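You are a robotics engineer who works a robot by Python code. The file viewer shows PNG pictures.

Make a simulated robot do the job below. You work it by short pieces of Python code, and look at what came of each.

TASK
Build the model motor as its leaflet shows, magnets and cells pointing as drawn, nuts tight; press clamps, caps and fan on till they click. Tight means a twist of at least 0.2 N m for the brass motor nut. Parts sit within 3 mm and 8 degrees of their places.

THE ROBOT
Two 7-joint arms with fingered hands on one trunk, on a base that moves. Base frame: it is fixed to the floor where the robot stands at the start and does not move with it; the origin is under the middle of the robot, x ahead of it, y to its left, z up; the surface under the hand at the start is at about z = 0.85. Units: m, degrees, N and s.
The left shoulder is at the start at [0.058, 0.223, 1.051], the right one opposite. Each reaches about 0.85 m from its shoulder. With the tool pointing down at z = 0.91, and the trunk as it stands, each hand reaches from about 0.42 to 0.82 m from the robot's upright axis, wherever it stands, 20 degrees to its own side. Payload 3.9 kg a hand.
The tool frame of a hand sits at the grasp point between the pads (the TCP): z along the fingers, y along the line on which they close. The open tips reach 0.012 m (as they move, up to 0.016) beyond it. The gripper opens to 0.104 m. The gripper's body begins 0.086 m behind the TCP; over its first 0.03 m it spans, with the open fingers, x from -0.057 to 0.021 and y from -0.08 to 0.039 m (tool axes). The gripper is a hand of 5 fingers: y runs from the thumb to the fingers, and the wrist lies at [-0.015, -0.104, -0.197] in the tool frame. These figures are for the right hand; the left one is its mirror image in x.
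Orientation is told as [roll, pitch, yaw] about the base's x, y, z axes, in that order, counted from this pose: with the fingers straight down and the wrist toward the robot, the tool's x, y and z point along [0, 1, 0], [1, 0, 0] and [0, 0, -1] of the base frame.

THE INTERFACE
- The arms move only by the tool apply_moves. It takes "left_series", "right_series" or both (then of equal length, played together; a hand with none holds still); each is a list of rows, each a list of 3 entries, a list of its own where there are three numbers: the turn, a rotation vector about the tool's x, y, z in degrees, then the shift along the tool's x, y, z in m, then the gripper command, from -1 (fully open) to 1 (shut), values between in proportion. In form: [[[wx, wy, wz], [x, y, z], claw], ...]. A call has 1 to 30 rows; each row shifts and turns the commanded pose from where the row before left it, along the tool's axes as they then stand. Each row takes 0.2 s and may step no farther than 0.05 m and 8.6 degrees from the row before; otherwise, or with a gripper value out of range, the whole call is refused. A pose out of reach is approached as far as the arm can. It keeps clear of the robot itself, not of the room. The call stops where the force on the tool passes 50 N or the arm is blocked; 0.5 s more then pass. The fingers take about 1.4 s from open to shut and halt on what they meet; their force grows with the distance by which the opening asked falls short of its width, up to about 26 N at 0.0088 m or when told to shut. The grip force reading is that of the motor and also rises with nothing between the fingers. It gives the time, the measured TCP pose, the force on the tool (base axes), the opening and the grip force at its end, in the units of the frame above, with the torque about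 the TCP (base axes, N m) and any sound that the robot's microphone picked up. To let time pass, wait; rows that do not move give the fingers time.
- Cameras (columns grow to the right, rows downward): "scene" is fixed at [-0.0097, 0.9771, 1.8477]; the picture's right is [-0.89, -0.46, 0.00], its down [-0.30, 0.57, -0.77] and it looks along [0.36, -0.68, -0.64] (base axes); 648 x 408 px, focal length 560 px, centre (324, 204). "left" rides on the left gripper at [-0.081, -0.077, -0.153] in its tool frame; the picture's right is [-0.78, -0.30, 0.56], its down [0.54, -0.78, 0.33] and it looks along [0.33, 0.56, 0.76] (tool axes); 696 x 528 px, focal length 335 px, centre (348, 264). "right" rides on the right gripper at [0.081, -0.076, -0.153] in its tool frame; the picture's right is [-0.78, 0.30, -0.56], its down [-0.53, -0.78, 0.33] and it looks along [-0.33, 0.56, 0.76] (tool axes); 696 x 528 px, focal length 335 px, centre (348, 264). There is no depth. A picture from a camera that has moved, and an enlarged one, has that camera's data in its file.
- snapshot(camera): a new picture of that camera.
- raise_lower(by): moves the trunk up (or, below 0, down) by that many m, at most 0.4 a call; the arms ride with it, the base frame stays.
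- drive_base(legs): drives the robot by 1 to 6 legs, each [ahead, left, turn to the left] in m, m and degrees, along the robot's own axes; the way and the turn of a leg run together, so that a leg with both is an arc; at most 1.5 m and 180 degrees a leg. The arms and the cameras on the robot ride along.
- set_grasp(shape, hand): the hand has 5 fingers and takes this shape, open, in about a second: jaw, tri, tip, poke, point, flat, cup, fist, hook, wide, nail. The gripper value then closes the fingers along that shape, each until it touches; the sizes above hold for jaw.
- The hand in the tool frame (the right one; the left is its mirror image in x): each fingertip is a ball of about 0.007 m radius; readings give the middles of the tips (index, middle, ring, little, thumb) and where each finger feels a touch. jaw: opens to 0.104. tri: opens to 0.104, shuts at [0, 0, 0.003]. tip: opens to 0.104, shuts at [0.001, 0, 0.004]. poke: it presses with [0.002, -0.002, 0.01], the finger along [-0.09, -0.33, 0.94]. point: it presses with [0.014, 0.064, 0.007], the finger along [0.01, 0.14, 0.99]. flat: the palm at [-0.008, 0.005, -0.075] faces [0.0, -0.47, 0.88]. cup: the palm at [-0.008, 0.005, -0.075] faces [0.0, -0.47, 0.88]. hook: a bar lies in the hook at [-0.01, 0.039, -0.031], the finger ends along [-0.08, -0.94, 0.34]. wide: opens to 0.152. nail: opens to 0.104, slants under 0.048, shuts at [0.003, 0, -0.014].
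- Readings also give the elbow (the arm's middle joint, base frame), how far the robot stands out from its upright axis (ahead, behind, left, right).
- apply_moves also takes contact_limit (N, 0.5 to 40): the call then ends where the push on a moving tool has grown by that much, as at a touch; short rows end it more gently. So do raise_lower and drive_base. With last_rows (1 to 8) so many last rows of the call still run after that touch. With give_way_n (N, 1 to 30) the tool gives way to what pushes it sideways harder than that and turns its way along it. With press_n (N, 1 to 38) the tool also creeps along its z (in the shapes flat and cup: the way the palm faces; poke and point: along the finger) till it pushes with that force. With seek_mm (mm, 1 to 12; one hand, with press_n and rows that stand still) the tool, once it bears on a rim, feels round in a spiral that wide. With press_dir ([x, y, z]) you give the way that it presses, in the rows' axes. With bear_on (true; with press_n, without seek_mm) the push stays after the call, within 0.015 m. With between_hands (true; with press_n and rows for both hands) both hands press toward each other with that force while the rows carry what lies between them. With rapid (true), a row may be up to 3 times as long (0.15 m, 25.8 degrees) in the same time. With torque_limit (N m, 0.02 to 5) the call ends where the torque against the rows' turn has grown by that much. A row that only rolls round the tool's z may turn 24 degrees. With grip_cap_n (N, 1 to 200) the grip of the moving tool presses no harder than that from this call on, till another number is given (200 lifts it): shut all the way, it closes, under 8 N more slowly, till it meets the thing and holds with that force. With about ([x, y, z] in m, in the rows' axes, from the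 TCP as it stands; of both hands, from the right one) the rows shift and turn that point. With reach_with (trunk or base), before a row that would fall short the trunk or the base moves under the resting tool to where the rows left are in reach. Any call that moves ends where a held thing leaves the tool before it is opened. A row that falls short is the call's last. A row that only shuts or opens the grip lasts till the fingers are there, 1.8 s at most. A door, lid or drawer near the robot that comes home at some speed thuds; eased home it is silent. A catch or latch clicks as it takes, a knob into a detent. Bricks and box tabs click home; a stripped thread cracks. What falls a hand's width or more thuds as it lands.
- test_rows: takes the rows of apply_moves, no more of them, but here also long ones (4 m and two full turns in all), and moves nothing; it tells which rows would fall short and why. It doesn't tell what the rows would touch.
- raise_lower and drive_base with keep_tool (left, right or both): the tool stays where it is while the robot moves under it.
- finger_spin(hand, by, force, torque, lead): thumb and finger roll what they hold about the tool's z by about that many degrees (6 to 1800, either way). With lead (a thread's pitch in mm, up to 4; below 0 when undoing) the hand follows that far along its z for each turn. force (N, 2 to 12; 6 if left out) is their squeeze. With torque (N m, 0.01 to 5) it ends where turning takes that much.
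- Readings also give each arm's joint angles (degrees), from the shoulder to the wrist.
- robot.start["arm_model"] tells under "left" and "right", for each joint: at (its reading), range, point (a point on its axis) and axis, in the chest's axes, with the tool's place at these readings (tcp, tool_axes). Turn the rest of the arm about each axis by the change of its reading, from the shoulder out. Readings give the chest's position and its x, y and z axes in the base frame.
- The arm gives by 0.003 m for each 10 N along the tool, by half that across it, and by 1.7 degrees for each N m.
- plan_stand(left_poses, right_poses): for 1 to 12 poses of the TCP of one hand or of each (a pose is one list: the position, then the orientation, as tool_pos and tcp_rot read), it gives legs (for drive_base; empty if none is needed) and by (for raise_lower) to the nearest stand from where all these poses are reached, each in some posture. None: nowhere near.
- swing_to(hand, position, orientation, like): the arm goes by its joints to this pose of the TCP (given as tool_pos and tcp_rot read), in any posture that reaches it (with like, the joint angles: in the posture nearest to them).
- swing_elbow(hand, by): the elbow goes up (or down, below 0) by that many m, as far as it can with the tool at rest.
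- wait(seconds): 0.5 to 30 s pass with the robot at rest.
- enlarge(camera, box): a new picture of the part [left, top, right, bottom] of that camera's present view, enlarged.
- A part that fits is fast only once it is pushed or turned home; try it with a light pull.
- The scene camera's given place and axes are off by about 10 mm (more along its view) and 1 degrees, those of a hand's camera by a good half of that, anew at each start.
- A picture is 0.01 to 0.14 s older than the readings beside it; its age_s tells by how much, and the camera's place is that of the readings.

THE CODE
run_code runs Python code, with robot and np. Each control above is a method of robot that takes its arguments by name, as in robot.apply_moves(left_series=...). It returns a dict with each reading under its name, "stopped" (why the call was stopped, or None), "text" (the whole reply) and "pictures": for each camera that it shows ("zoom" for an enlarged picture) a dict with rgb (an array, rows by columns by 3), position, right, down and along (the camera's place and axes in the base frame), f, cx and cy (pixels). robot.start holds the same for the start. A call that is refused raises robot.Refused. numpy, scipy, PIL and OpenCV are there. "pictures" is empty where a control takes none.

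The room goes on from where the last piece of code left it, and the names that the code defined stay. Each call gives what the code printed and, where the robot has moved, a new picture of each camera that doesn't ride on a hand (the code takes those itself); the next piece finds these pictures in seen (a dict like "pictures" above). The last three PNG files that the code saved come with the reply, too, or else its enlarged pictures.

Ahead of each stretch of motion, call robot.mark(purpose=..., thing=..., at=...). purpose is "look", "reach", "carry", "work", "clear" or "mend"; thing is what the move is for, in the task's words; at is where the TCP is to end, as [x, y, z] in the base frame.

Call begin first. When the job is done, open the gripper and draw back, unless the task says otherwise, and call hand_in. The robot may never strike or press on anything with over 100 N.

Request:
begin()

```text
The code runs in /workdir/runs/start0.
clock: 0.0
left_tool_pos: [0.3643, 0.2881, 1.1383]
left_tcp_rot: [-0.1, 0.0, 0.1]
left_ft_force: [-0.5, 0.4, 0.3]
left_wrist_torque: [-0.05, 0.02, -0.01]
left_finger_gap: 0.1035
left_gripper_force: 0.1
left_shape: jaw
left_fingertips: [[-0.0055, 0.0578, 0.0027], [0.0114, 0.0588, 0.0043], [0.0281, 0.0591, -0.0002], [0.0433, 0.0566, -0.0186], [-0.0007, -0.0594, 0.0026]]
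left_joint angles: [15.6, 120.6, 39.0, 118.4, 114.8, -81.3, 44.4]
left_elbow: [0.0555, 0.4994, 1.2272]
right_tool_pos: [0.4333, -0.0534, 1.1037]
right_tcp_rot: [-0.2, 0.0, 0.0]
right_ft_force: [-0.9, -1.1, 0.4]
right_wrist_torque: [-0.06, -0.01, 0.05]
right_finger_gap: 0.1035
right_gripper_force: 0.0
right_shape: jaw
right_fingertips: [[0.006, 0.0577, 0.0035], [-0.0108, 0.0592, 0.0045], [-0.0275, 0.0588, -0.0004], [-0.0431, 0.0572, -0.0185], [0.0001, -0.0583, 0.0024]]
right_joint angles: [139.9, 28.8, -87.0, 108.8, -85.7, 93.4, -99.7]
right_elbow: [0.2857, -0.3616, 1.2454]
trunk travel left (down, up): [-0.175, 0.216]
robot x, y, heading: [-0.0006, -0.0005, 0.1]
stands out: [0.509, 0.424, 0.579, 0.423]
chest position: [0.0198, 0.0022, 1.0555]
chest axes: [[0.9859, -0.0002, -0.1672], [0.0, 1.0, -0.001], [0.1672, 0.001, 0.9859]]
at 0 s; pictures: scene
```

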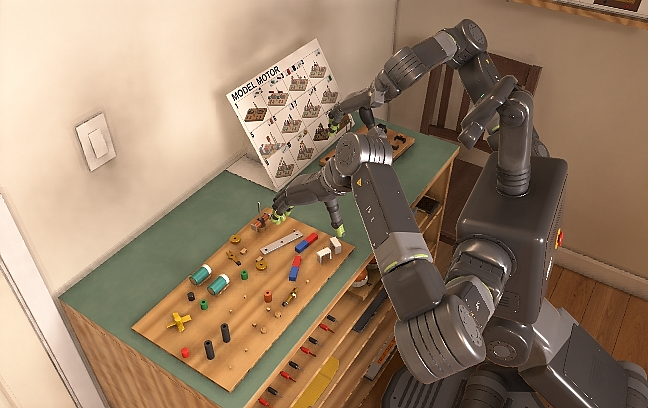

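```python
from PIL import Image
import json
print(robot.start.keys())
def save(p,name,scale=1):
    im=Image.fromarray(np.asarray(p['rgb']).astype(np.uint8))
    if scale!=1: im=im.resize((int(im.width*scale),int(im.height*scale)),Image.LANCZOS)
    im.save(name)
def meta(p): return {k:(np.round(v,4).tolist() if k!='rgb' else v.shape) for k,v in p.items() if not isinstance(v,str)}
r=robot.enlarge(camera='scene',box=[220,30,360,195]); print(r['text']); z=r['pictures']['zoom']; print(meta(z)); save(z,'a.png')
L0=robot.snapshot(camera='left')['pictures']['left']; save(L0,'l.png'); print(meta(L0))
R0=robot.snapshot(camera='right')['pictures']['right']; save(R0,'r.png'); print(meta(R0))
print(robot.start['arm_model'])
```

```text
dict_keys(['stopped', 'text', 'clock', 'left_tool_pos', 'left_tcp_rot', 'left_ft_force', 'left_wrist_torque', 'left_finger_gap', 'left_gripper_force', 'left_shape', 'left_fingertips', 'left_joint angles', 'left_elbow', 'right_tool_pos', 'right_tcp_rot', 'right_ft_force', 'right_wrist_torque', 'right_finger_gap', 'right_gripper_force', 'right_shape', 'right_fingertips', 'right_joint angles', 'right_elbow', 'trunk travel left (down, up)', 'robot x, y, heading', 'stands out', 'chest position', 'chest axes', 'pictures', 'arm_model'])
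2.47 times; it has an f, cx and cy of its own
{'position': [-0.0097, 0.9771, 1.8477], 'right': [-0.8859, -0.464, 0.0], 'down': [-0.2972, 0.5674, -0.7679], 'along': [0.3563, -0.6803, -0.6405], 'f': 1385.9, 'cx': 408.1, 'cy': 430.3, 'age_s': 0.083, 'rgb': (408, 648, 3)}
{'position': [0.2871, 0.2063, 1.2903], 'right': [-0.2948, -0.7772, -0.556], 'down': [-0.7783, 0.5328, -0.3323], 'along': [0.5544, 0.3348, -0.7619], 'f': 335.1, 'cx': 348.0, 'cy': 264.0, 'age_s': 0.068, 'rgb': (528, 696, 3)}
{'position': [0.3564, 0.028, 1.2567], 'right': [0.2965, -0.7756, 0.5573], 'down': [-0.777, -0.5352, -0.3314], 'along': [0.5552, -0.3347, -0.7613], 'f': 335.1, 'cx': 348.0, 'cy': 264.0, 'age_s': 0.093, 'rgb': (528, 696, 3)}
{'left': {'at': [15.6, 120.63, 38.96, 118.35, 114.76, -81.27, 44.41], 'range': [[-66.0, 170.0], [-23.0, 147.0], [-147.0, 147.0], [2.0, 144.0], [-164.0, 164.0], [-115.0, 115.0], [-172.0, 172.0]], 'point': [[0.0391, 0.1524, 0.0007], [0.0391, 0.222, 0.0007], [0.0256, 0.3065, 0.0491], [0.0062, 0.4973, 0.1764], [0.0671, 0.4425, 0.2316], [0.1897, 0.3004, 0.3157], [0.2297, 0.3005, 0.278]], 'axis': [[0.0002, -1.0, -0.001], [0.963, -0.0001, 0.2695], [0.1375, -0.8599, -0.4915], [0.7857, 0.3968, -0.4745], [-0.5961, 0.6908, -0.4092], [-0.4793, -0.715, -0.509], [-0.7272, -0.0012, 0.6864]], 'slides': [False, False, False, False, False, False, False], 'tcp': [0.3258, 0.2857, 0.1388], 'tool_axes': [[-0.0015, 1.0, 0.0001], [0.9858, 0.0014, 0.1677], [0.1677, 0.0004, -0.9858]]}, 'right': {'at': [139.91, 28.76, -86.99, 108.85, -85.75, 93.41, -99.71], 'range': [[-66.0, 170.0], [-23.0, 147.0], [-147.0, 147.0], [2.0, 144.0], [-164.0, 164.0], [-115.0, 115.0], [-172.0, 172.0]], 'point': [[0.0392, -0.1546, 0.0004], [0.0392, -0.2241, 0.0003], [0.0947, -0.2715, 0.0662], [0.2294, -0.3645, 0.228],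 [0.2488, -0.2727, 0.2592], [0.2636, -0.0704, 0.293], [0.3036, -0.0704, 0.2552]], 'axis': [[0.0002, -1.0, -0.001], [0.7655, 0.0008, -0.6435], [0.5642, -0.4817, 0.6706], [-0.7807, -0.0468, 0.6232], [0.0722, 0.9838, 0.1643], [-0.677, 0.1693, -0.7163], [0.7269, 0.0009, -0.6868]], 'slides': [False, False, False, False, False, False, False], 'tcp': [0.3996, -0.0552, 0.116], 'tool_axes': [[-0.0002, 1.0, 0.0011], [0.9859, 0.0, 0.1672], [0.1672, 0.0011, -0.9859]]}}
at 0 s; pictures: a.png, l.png, r.png
```

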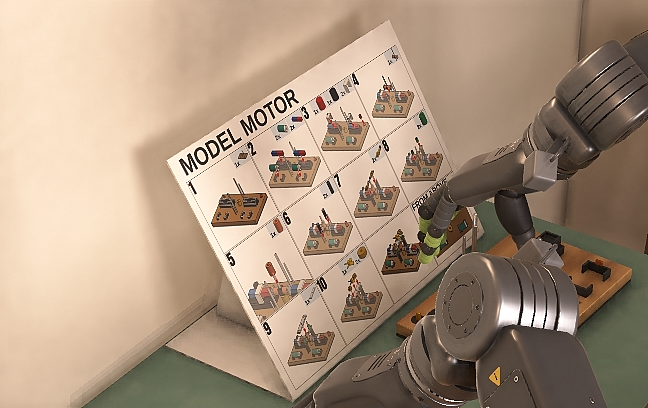

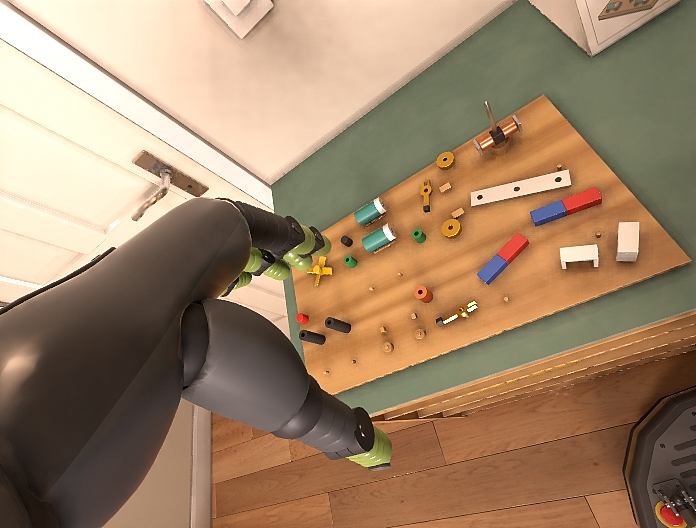

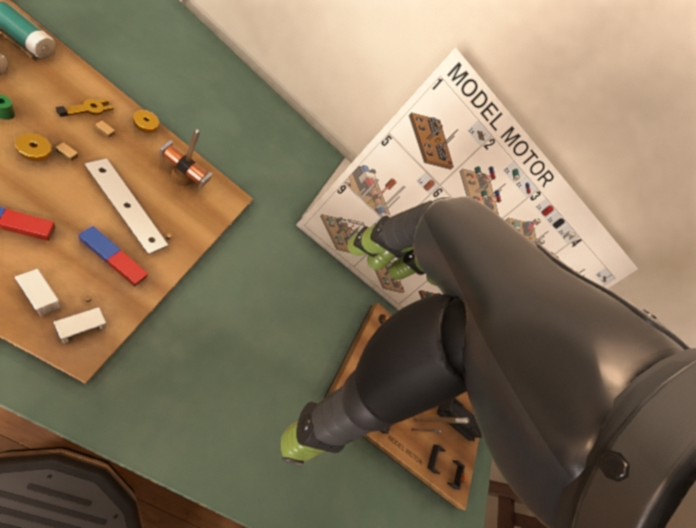

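```python
def zoom(cam,box,name=None,scale=1):
    z=robot.enlarge(camera=cam,box=[int(b) for b in box])['pictures']['zoom']
    if name: save(z,name,scale)
    return z
zoom('scene',[225,68,300,132],'a.png',2)
zoom('scene',[280,40,345,104],'b.png',2)
zoom('scene',[240,105,320,185],'c.png',2)
```

```text
at 0 s; pictures: a.png, b.png, c.png
```

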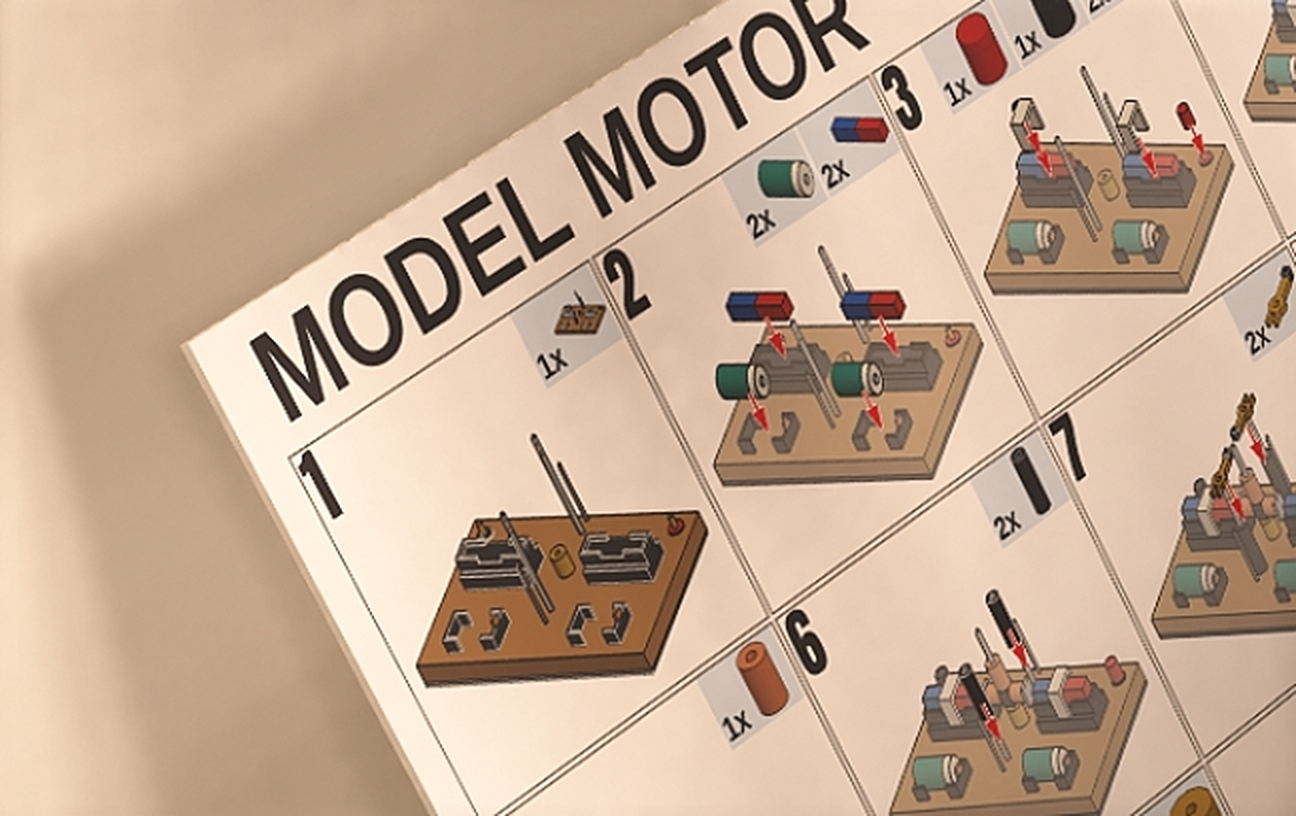

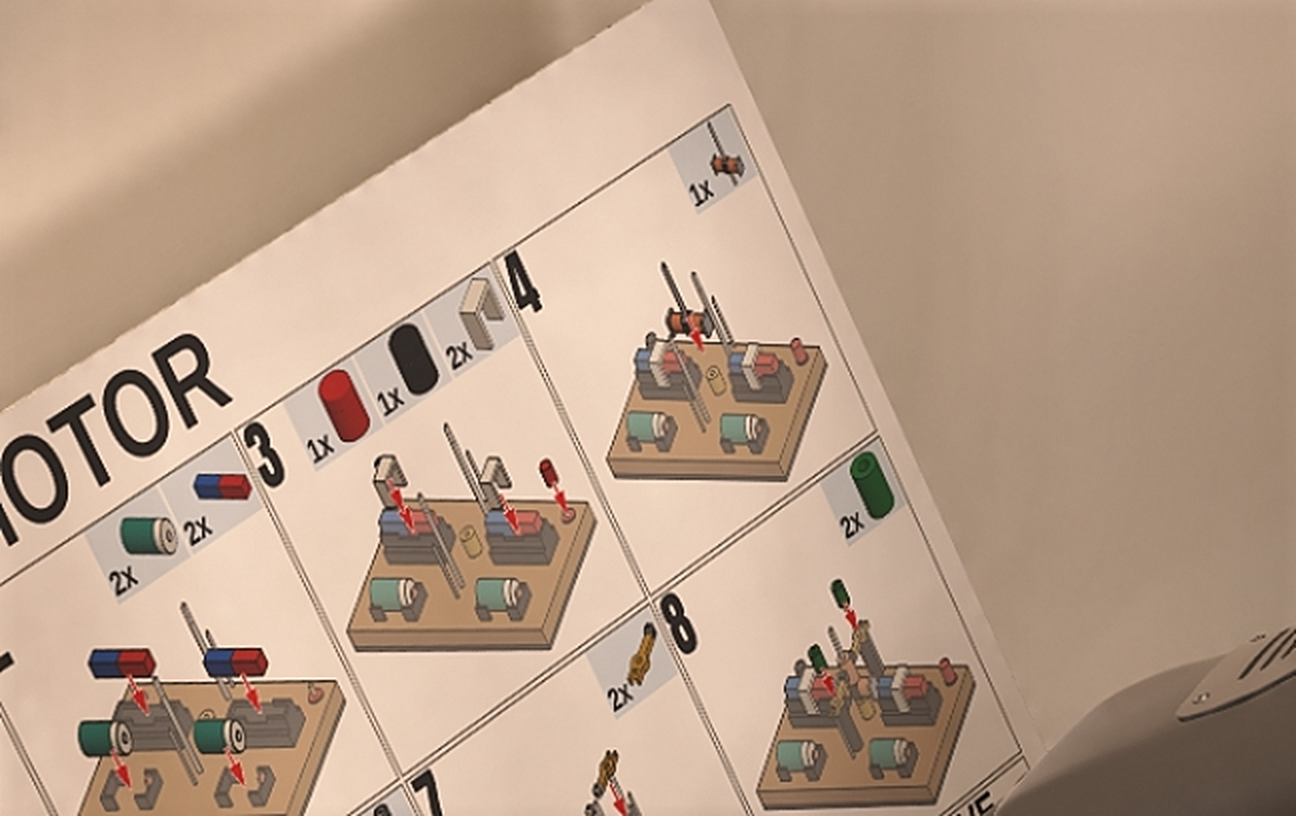

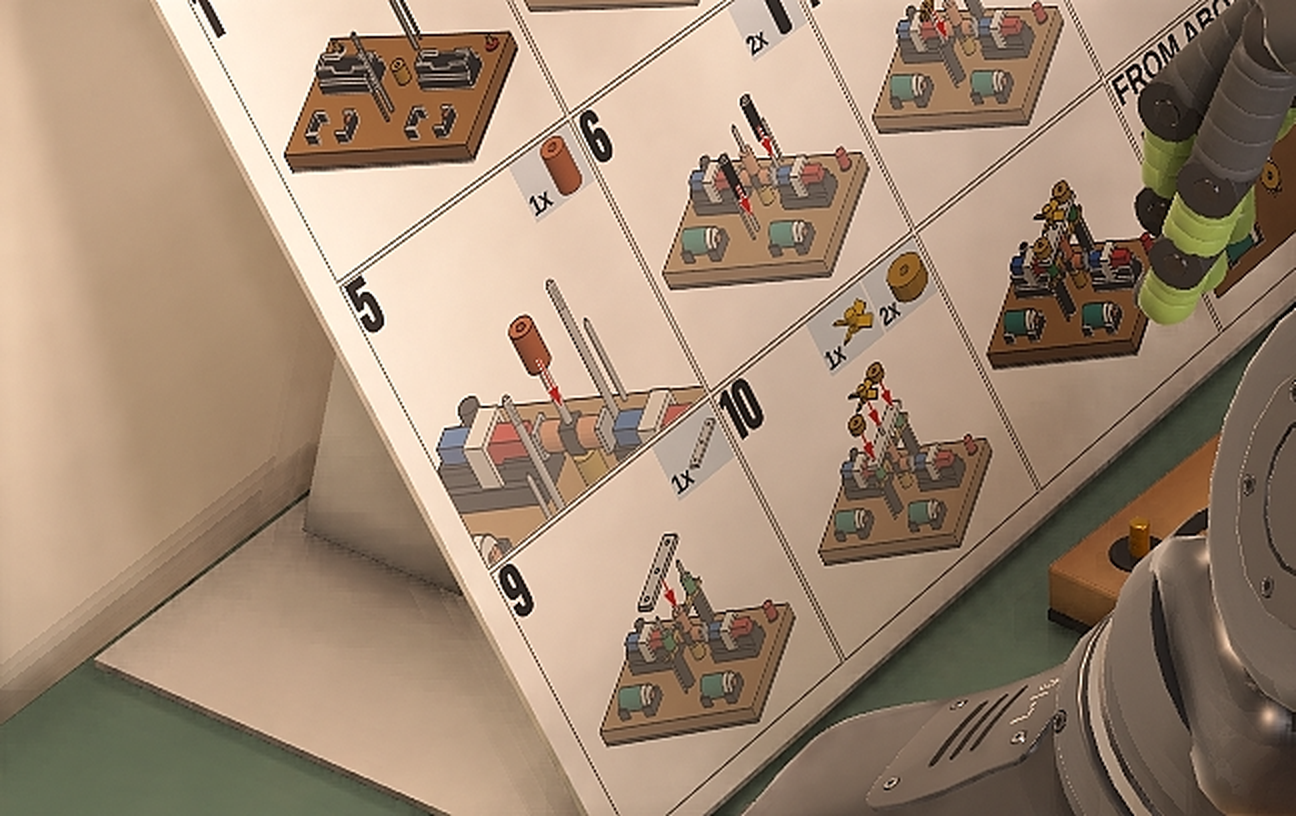

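```python
zoom('scene',[225,200,365,300],'a.png',2)
zoom('scene',[150,255,310,375],'b.png',2)
zoom('scene',[300,105,425,185],'c.png',2)
```

```text
at 0 s; pictures: a.png, b.png, c.png
```

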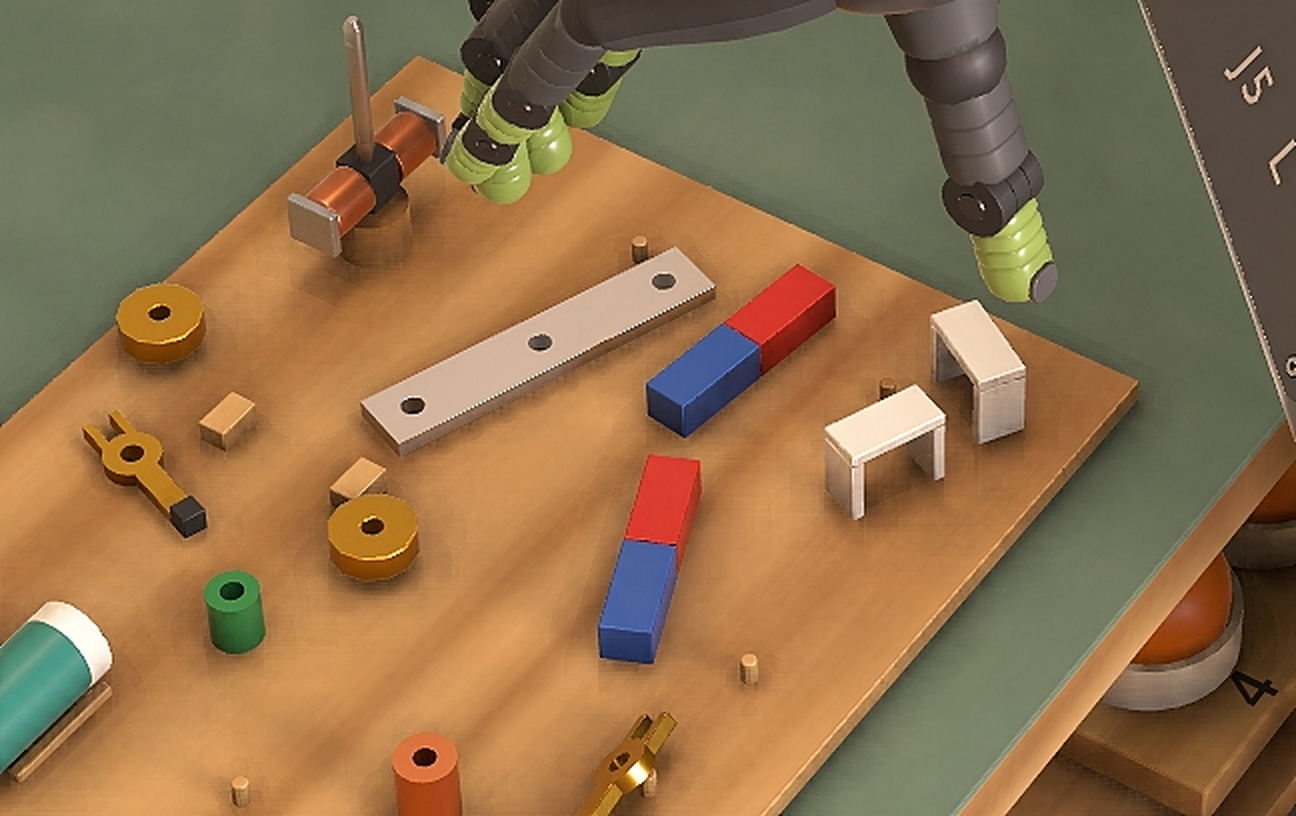

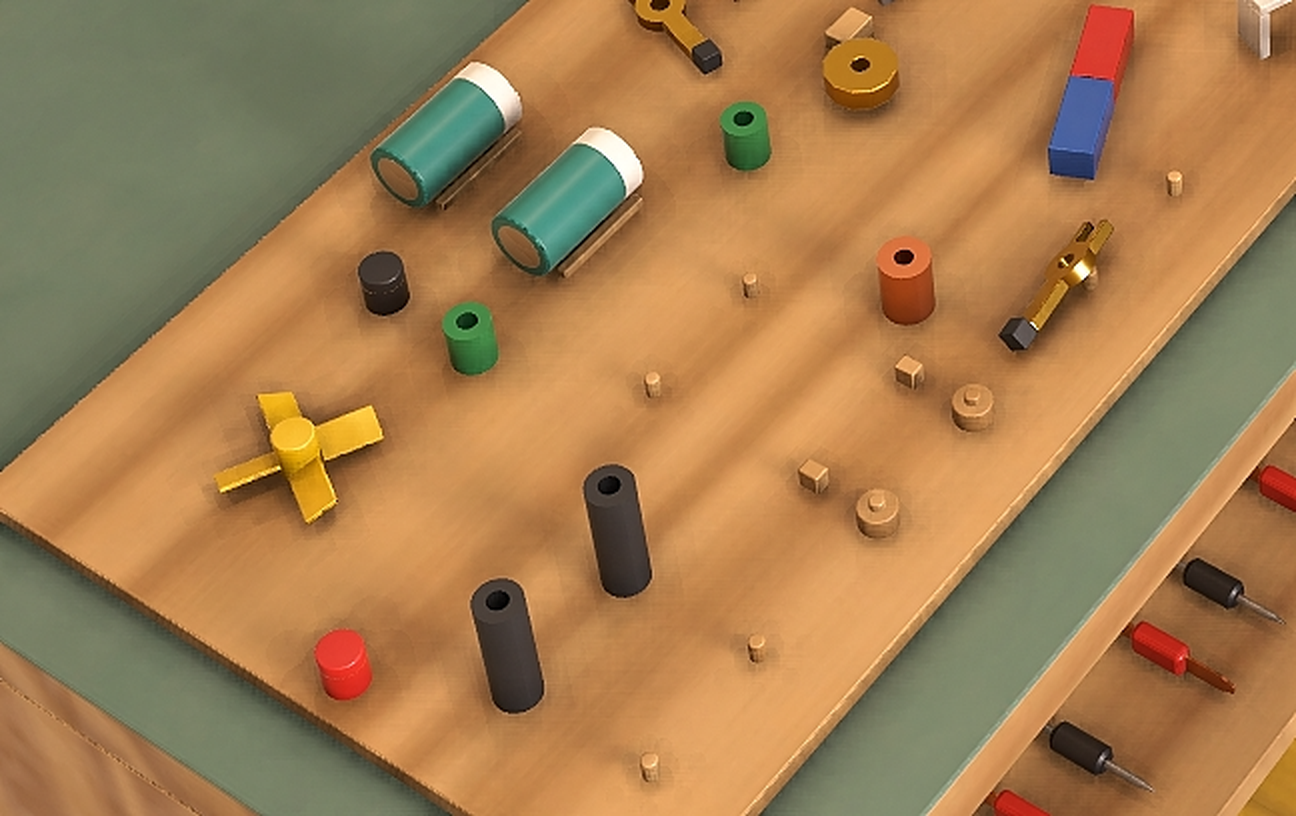

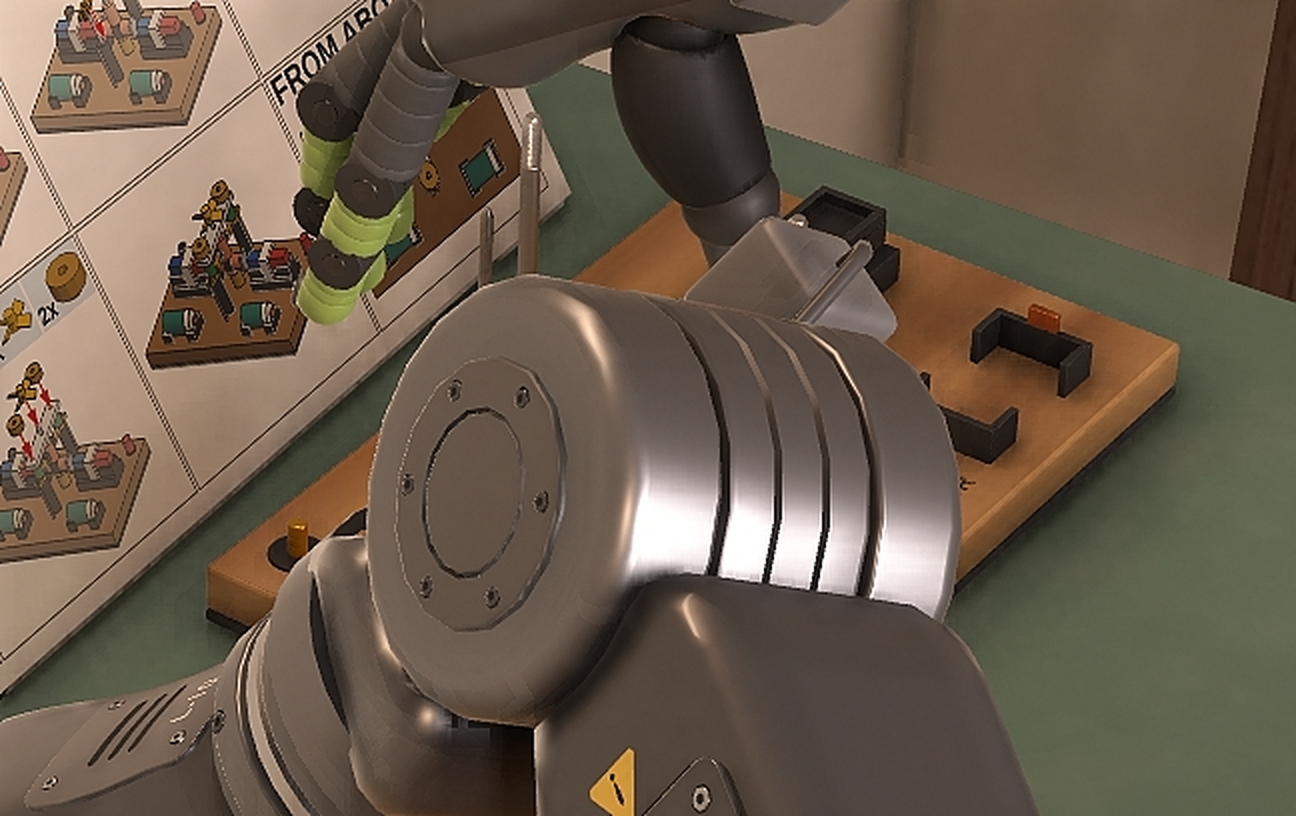

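```python
zoom('left',[400,85,600,237],'a.png',2)
zoom('left',[460,160,660,312],'b.png',2)
zoom('left',[285,190,505,385],'c.png',2)
```

```text
at 0 s; pictures: a.png, b.png, c.png
```

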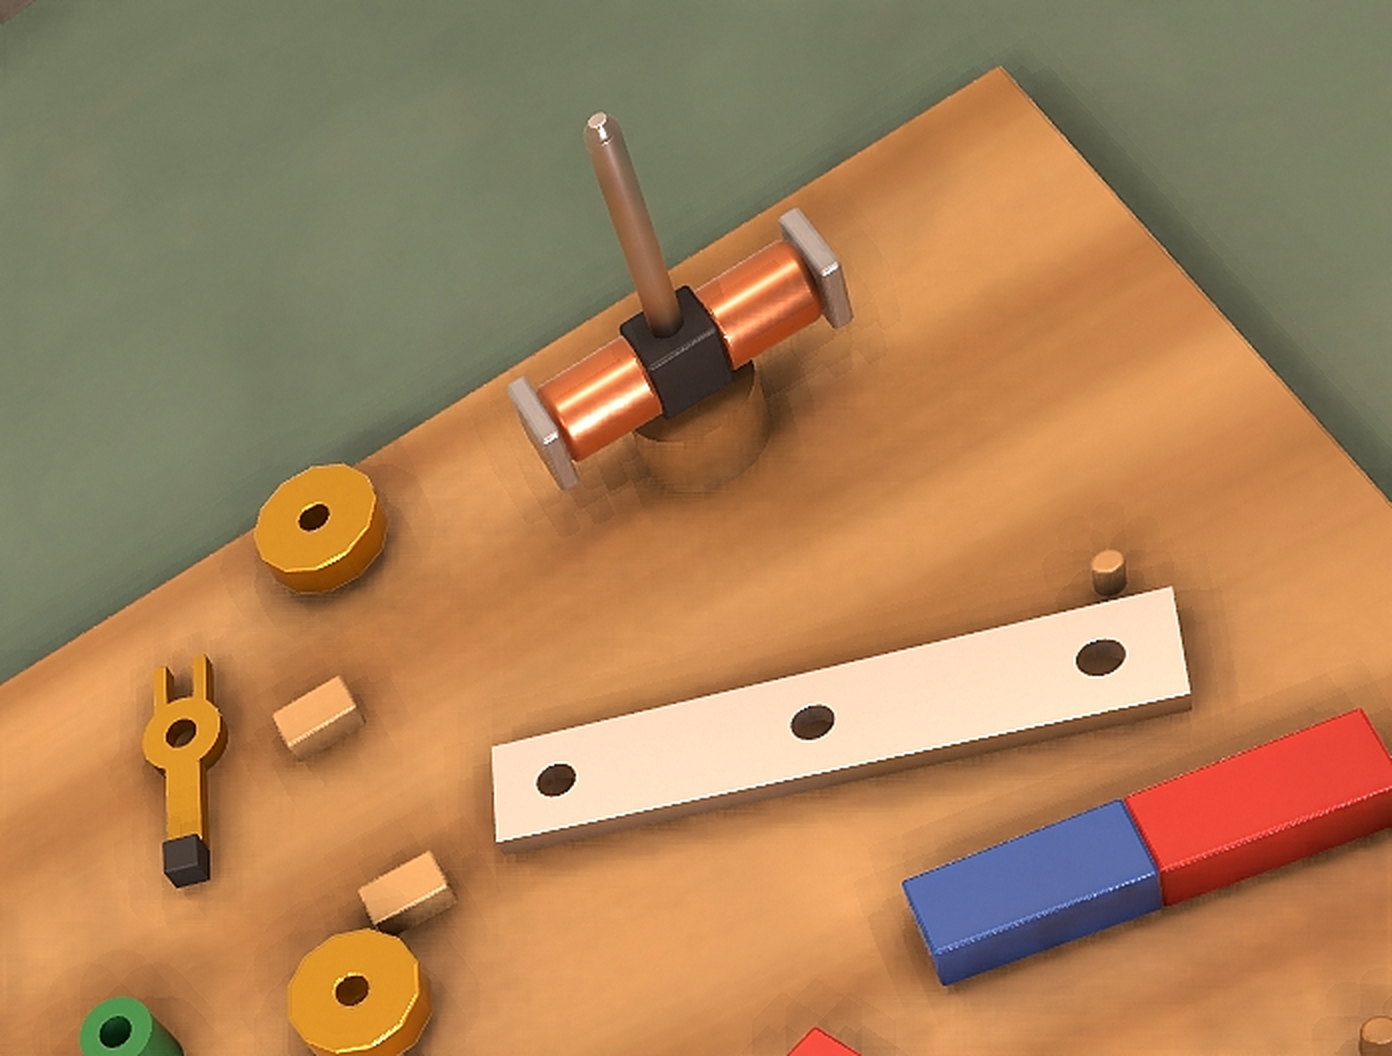

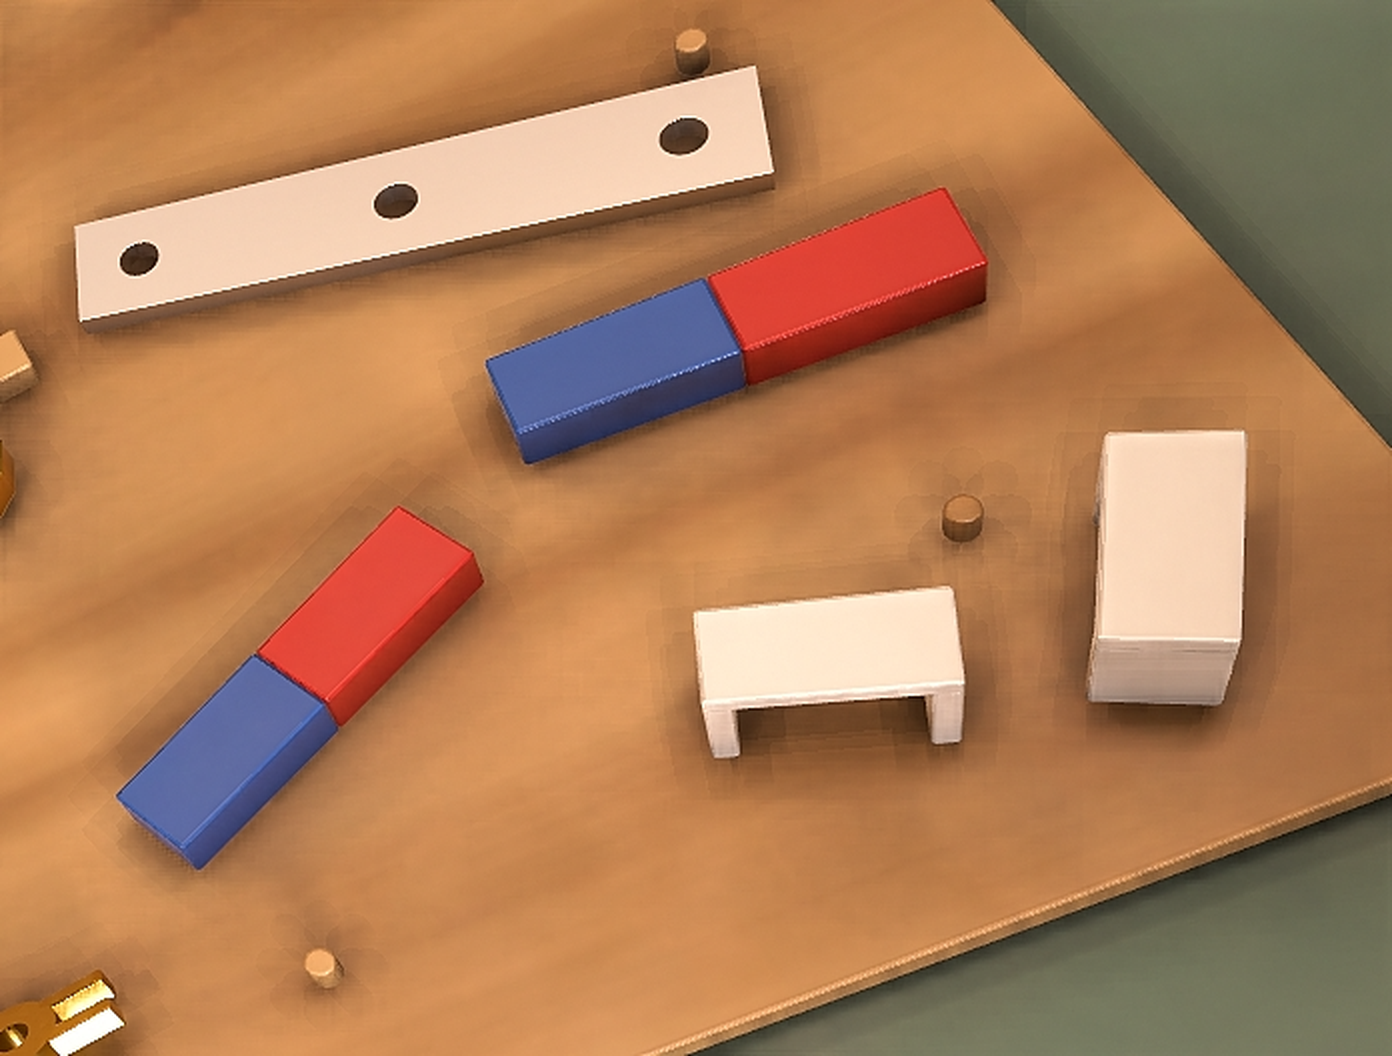

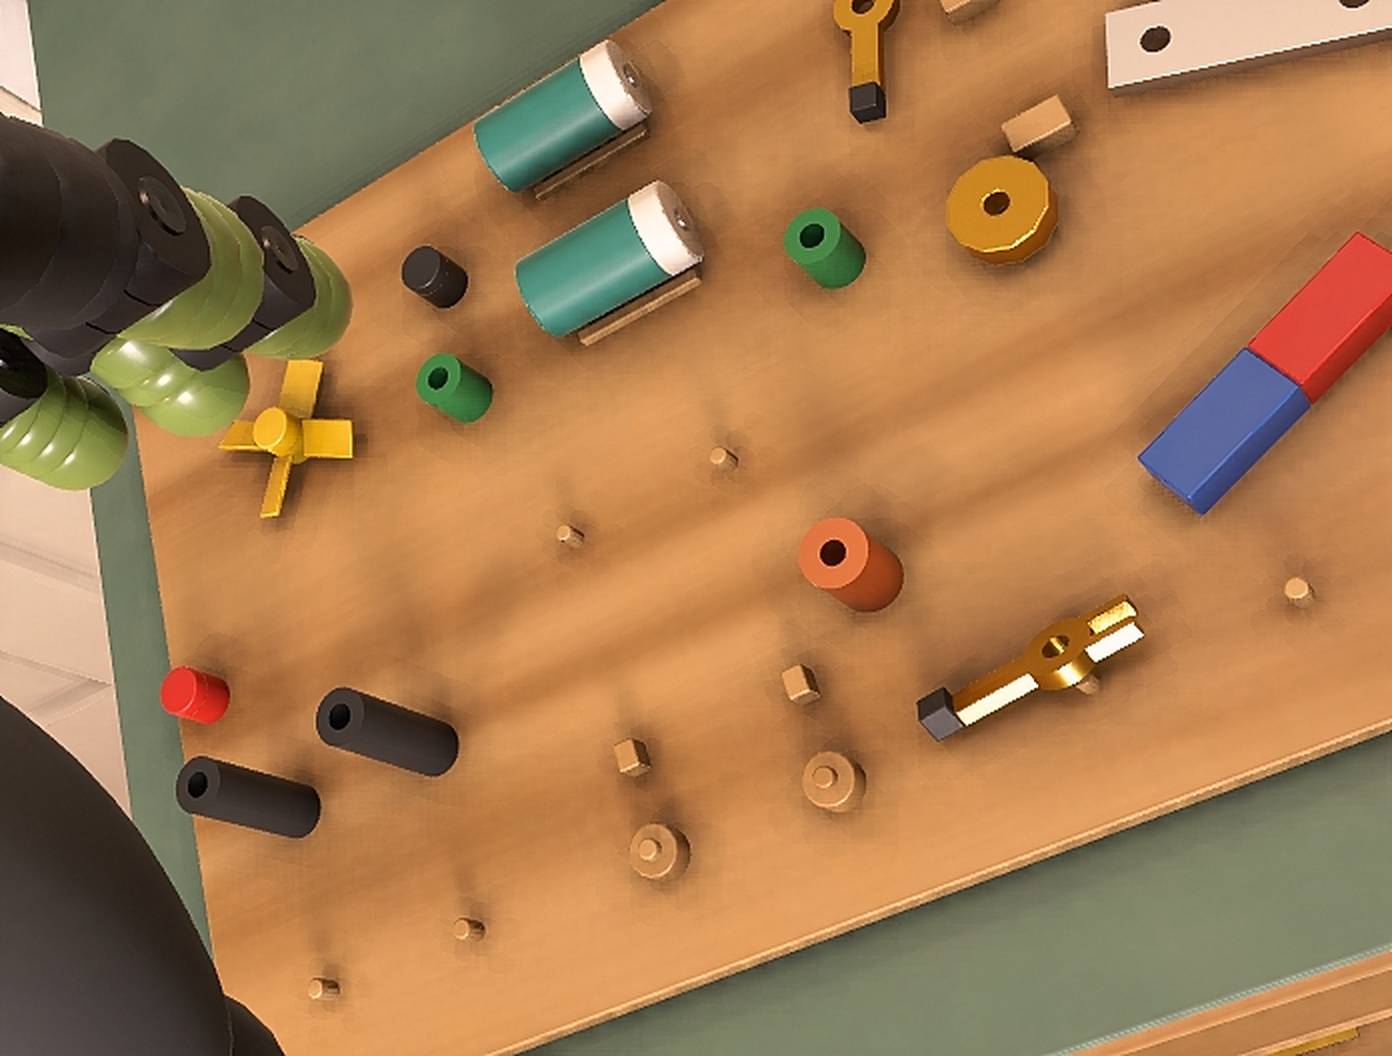

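```python
import time
zoom('right',[320,290,520,520],'a.png',2)
zoom('right',[300,40,640,310],'b.png',2)
zoom('left',[425,285,495,338],'c.png',2)
```

```text
at 0 s; pictures: a.png, b.png, c.png
```

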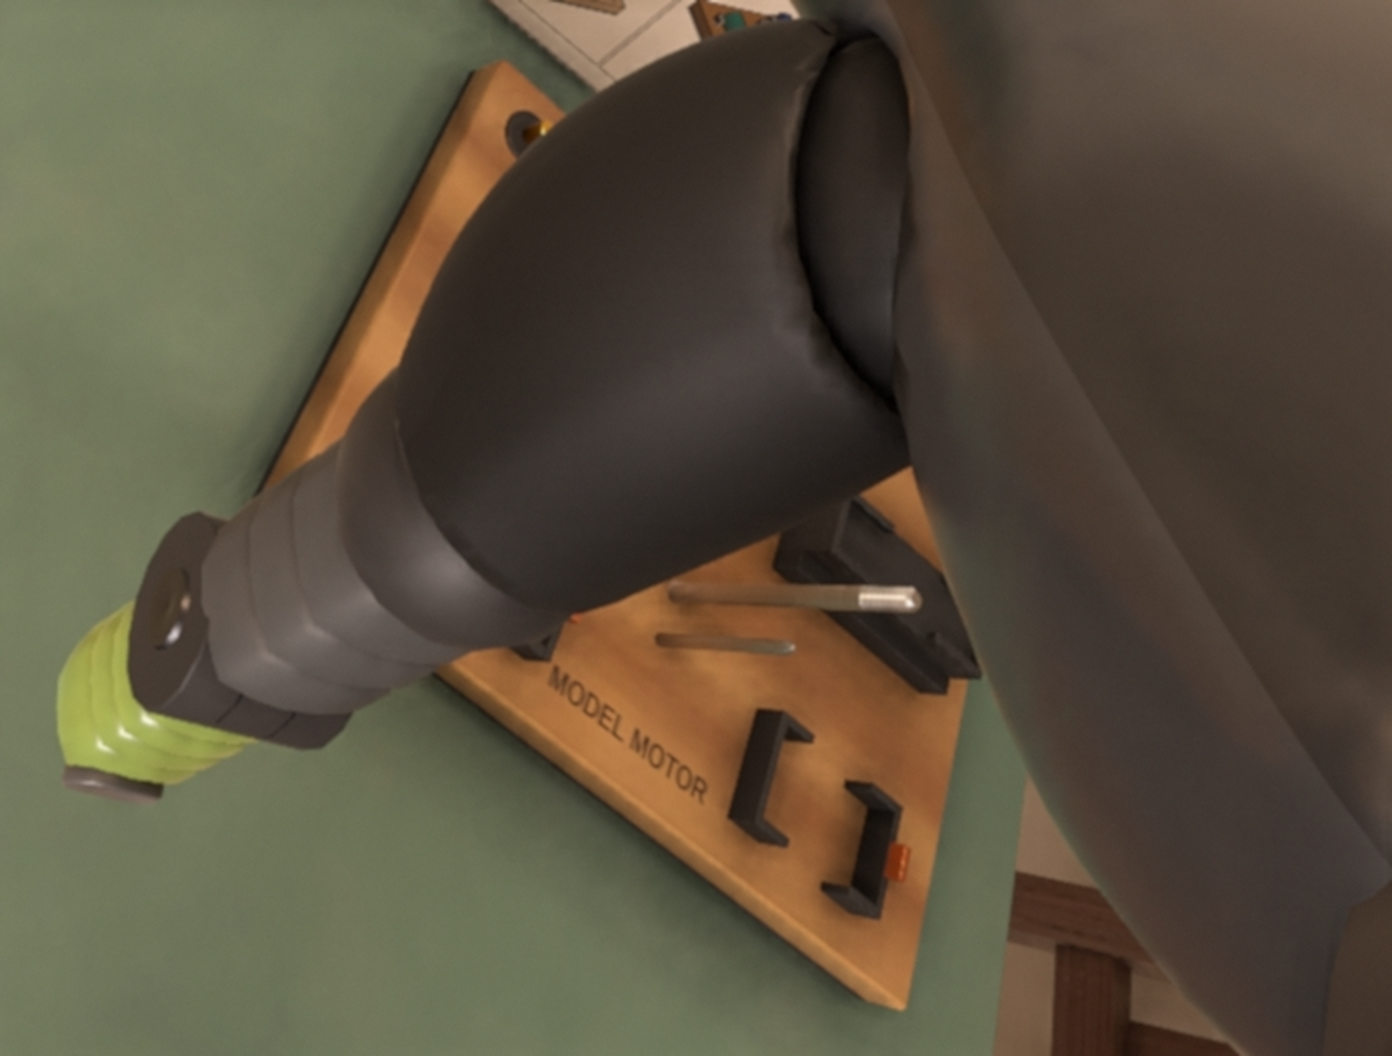

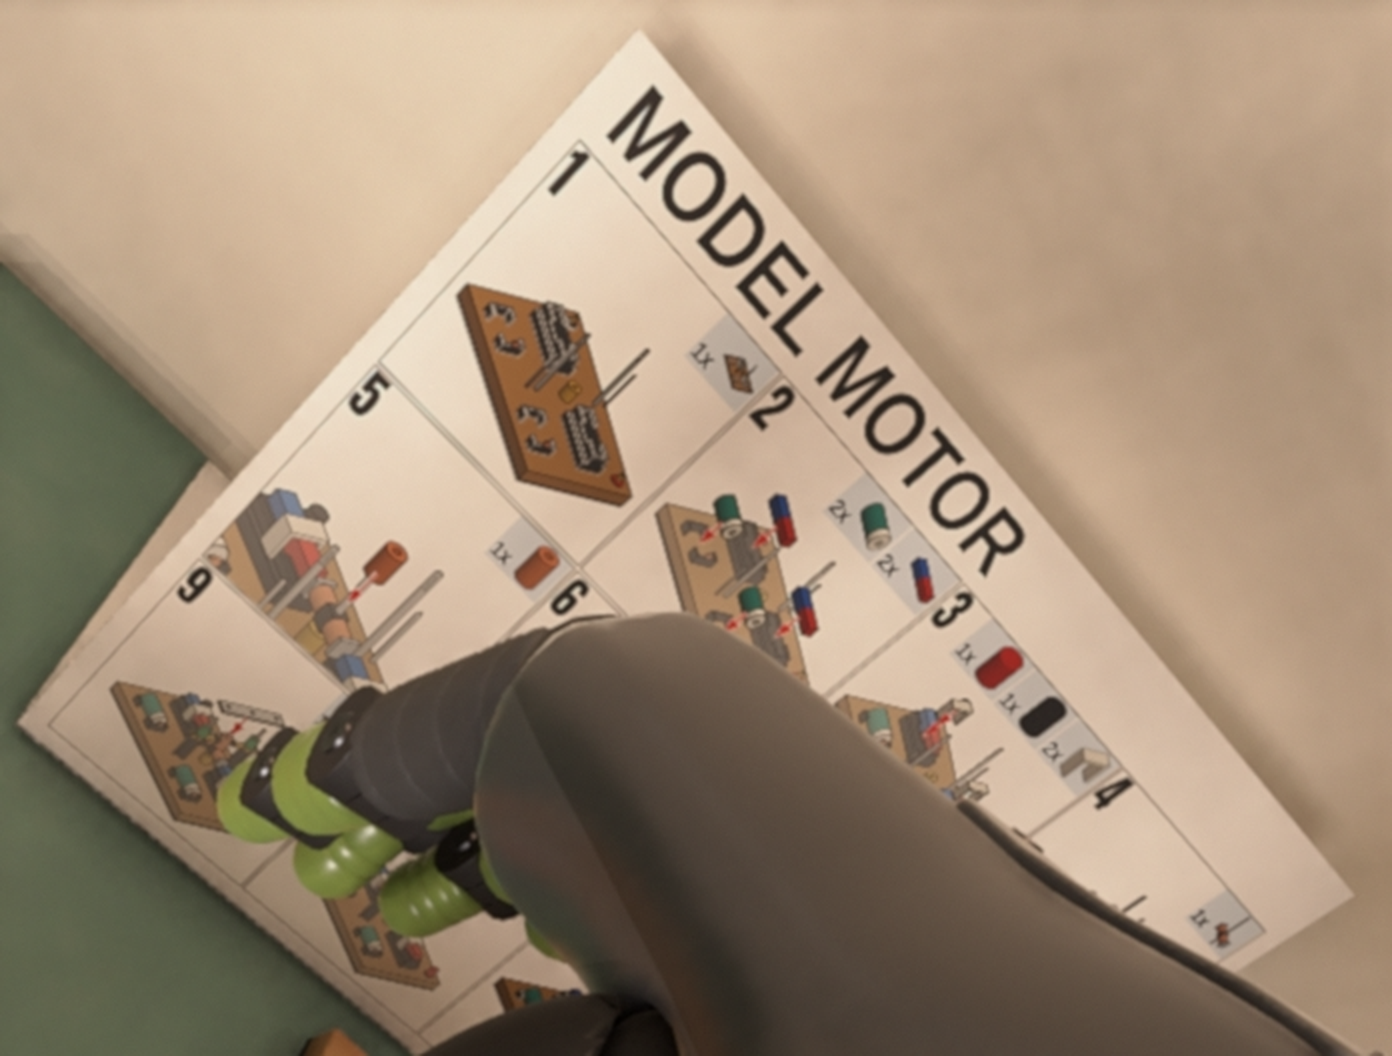

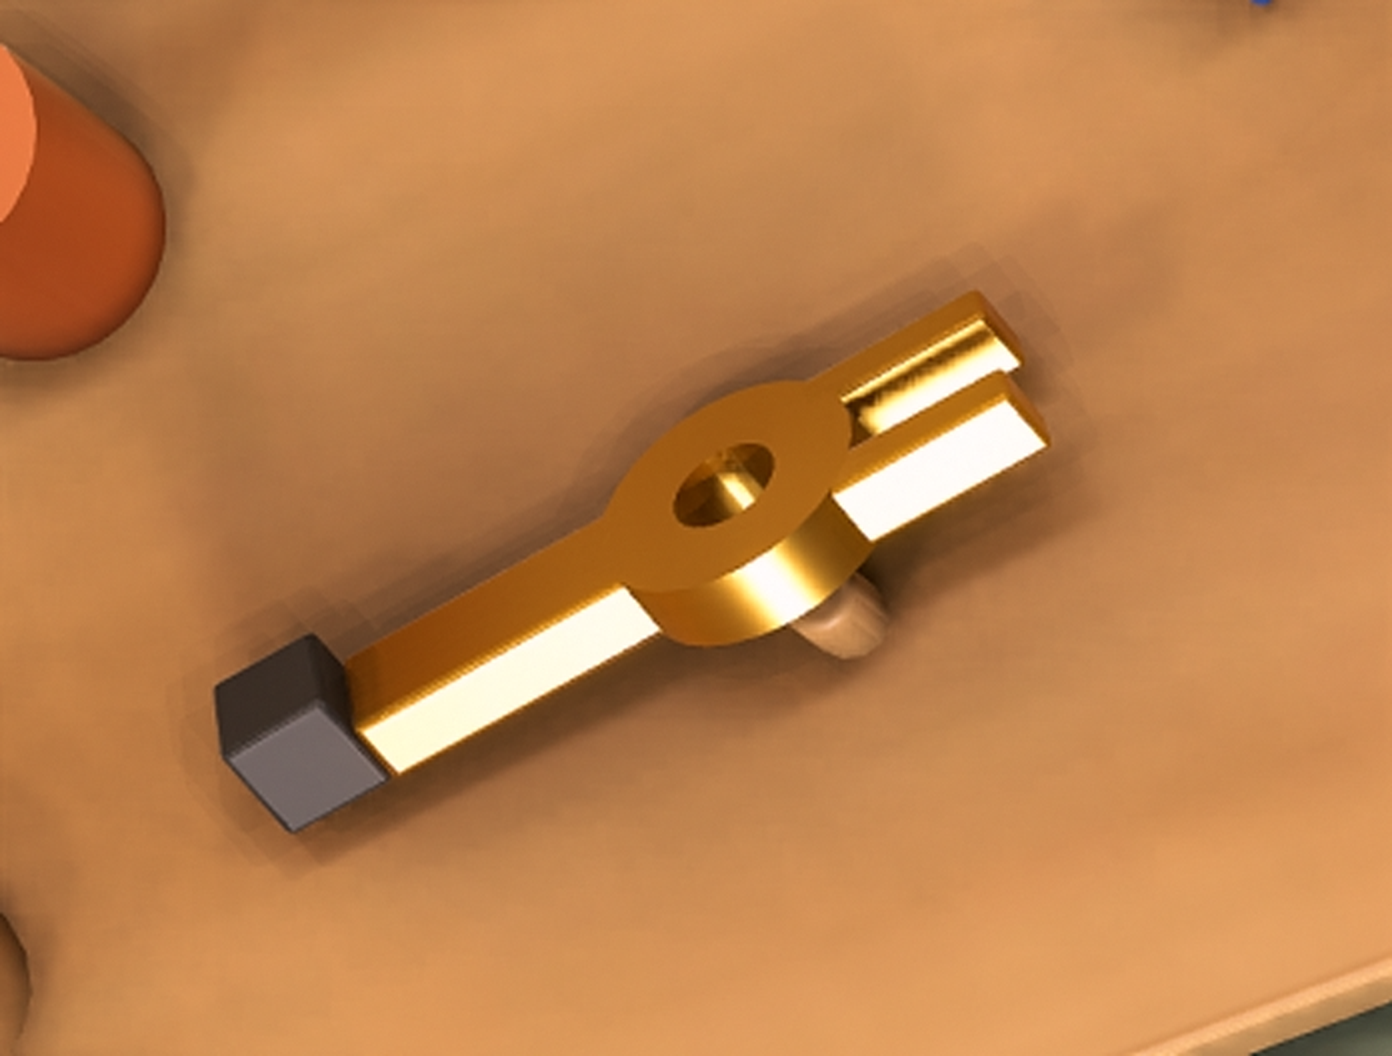

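```python
import cv2, pickle
from scipy.spatial.transform import Rotation as Rot
from scipy.optimize import least_squares
np.set_printoptions(precision=4,suppress=True,linewidth=160)
A=np.array
def camR(p): return np.stack([A(p['right']),A(p['down']),A(p['along'])],1)
def ray(p,u,v):
    d=camR(p)@A([(u-p['cx'])/p['f'],(v-p['cy'])/p['f'],1.]); return A(p['position']),d/np.linalg.norm(d)
def onz(p,u,v,z):
    o,d=ray(p,u,v); return o+d*(z-o[2])/d[2]
def proj(p,X):
    X=np.atleast_2d(X); c=(X-A(p['position']))@camR(p)
    return np.stack([p['cx']+p['f']*c[:,0]/c[:,2],p['cy']+p['f']*c[:,1]/c[:,2]],1)
def tri(rays):
    M=np.zeros((3,3));b=np.zeros(3)
    for o,d in rays:
        P=np.eye(3)-np.outer(d,d);M+=P;b+=P@o
    X=np.linalg.solve(M,b); return X,[float(np.linalg.norm(np.cross(X-o,d))) for o,d in rays]
sA=zoom('scene',[225,200,365,300]); sB=zoom('scene',[150,255,310,375]); sC=zoom('scene',[300,105,425,185])
lA=zoom('left',[400,85,600,237]); lB=zoom('left',[460,160,660,312]); lC=zoom('left',[285,190,505,385])
rA=zoom('right',[320,290,520,520])
def r2(p,u,v): return ray(p,u/2,v/2)
pts={'rotor_top':[(sA,352,19),(lA,597,122)],
'nut1':[(sA,159,313),(lA,314,516)],
'nut2':[(sA,372,525),(lA,352,990)],
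'br1':[(sA,131,453),(lA,181,733)],
'plateL':[(sA,412,405),(lA,556,779)],
'plateM':[(sA,539,342),(lA,812,721)],
'plateR':[(sA,663,281),(lA,1100,657)],
'corner':[(sA,419,57),(lA,1001,67)],
'green1':[(sB,744,118),(lC,812,235)],
'green2':[(sB,467,320),(lC,438,378)],
'comm':[(sB,904,257),(lC,833,552)],
'tube1':[(sB,609,485),(lC,339,717)],
'tube2':[(sB,498,600),(lC,197,785)],
'red':[(sB,341,649),(lC,180,693)],
'black':[(sB,380,269),(lC,421,270)],
'fan':[(sB,293,434),(lC,273,429)],
'br2':[(sB,1068,262),(lC,1056,646)],
'peg1':[(sB,749,277),(lC,720,456)],
'peg2':[(sB,648,760),(lC,317,989)],
}
for k,v in pts.items():
    X,e=tri([r2(*a) for a in v]); print(k,X,np.round(e,4))
print(tri([r2(sC,532,115),r2(rA,1,1)]))
for nm,a,b in [('frontright corner',(1180,345),(905,1008)),('backleft',(207,570),(503,61)),('tab',(1045,306),(906,862)),('post',(862,243),(920,599))]:
    print(nm,tri([r2(sC,*a),r2(rA,*b)]))
for k in ['tool_pos','tcp_rot']: print(robot.start['left_'+k],robot.start['right_'+k])
```

```text
rotor_top [0.6259 0.1048 0.9534] [0.0081 0.0081]
nut1 [0.656  0.1761 0.8779] [0.0079 0.0079]
nut2 [0.5461 0.224  0.8831] [0.008 0.008]
br1 [0.6329 0.2246 0.8717] [0.0078 0.0078]
plateL [0.5667 0.1704 0.875 ] [0.0084 0.0084]
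plateM [0.5458 0.1299 0.8763] [0.0087 0.0087]
plateR [0.5242 0.0902 0.8786] [0.009 0.009]
corner [0.6608 0.0203 0.8609] [0.009 0.009]
green1 [0.5658 0.2673 0.8869] [0.0074 0.0074]
green2 [0.5964 0.3832 0.8867] [0.0065 0.0065]
comm [0.4801 0.2993 0.8951] [0.0072 0.0072]
tube1 [0.5012 0.4322 0.9156] [0.0062 0.0062]
tube2 [0.5061 0.4816 0.9156] [0.0058 0.0058]
red [0.554  0.5018 0.8851] [0.0059 0.0059]
black [0.6374 0.3771 0.883 ] [0.0066 0.0066]
fan [0.6193 0.4441 0.8831] [0.0063 0.0063]
br2 [0.4375 0.2663 0.883 ] [0.007 0.007]
peg1 [0.5295 0.3188 0.8776] [0.0076 0.0076]
peg2 [0.4535 0.4864 0.8781] [0.0062 0.0062]
(array([0.4023, 0.0205, 1.2123]), [0.02341665256591212, 0.023416652565911678])
frontright corner (array([ 0.3883, -0.3388,  0.9623]), [0.0021712117588945645, 0.0021712117588944856])
backleft (array([ 0.6158, -0.2083,  0.8836]), [0.012979177797723791, 0.012979177797723692])
tab (array([ 0.4101, -0.2853,  1.0007]), [0.0005392635197135385, 0.0005392635197137696])
post (array([ 0.4488, -0.2421,  1.0338]), [0.0011336331511483924, 0.0011336331511482966])
[0.3643, 0.2881, 1.1383] [0.4333, -0.0534, 1.1037]
[-0.1, 0.0, 0.1] [-0.2, 0.0, 0.0]
at 0 s; pictures: 021_zoom.png, 022_zoom.png, 023_zoom.png
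```

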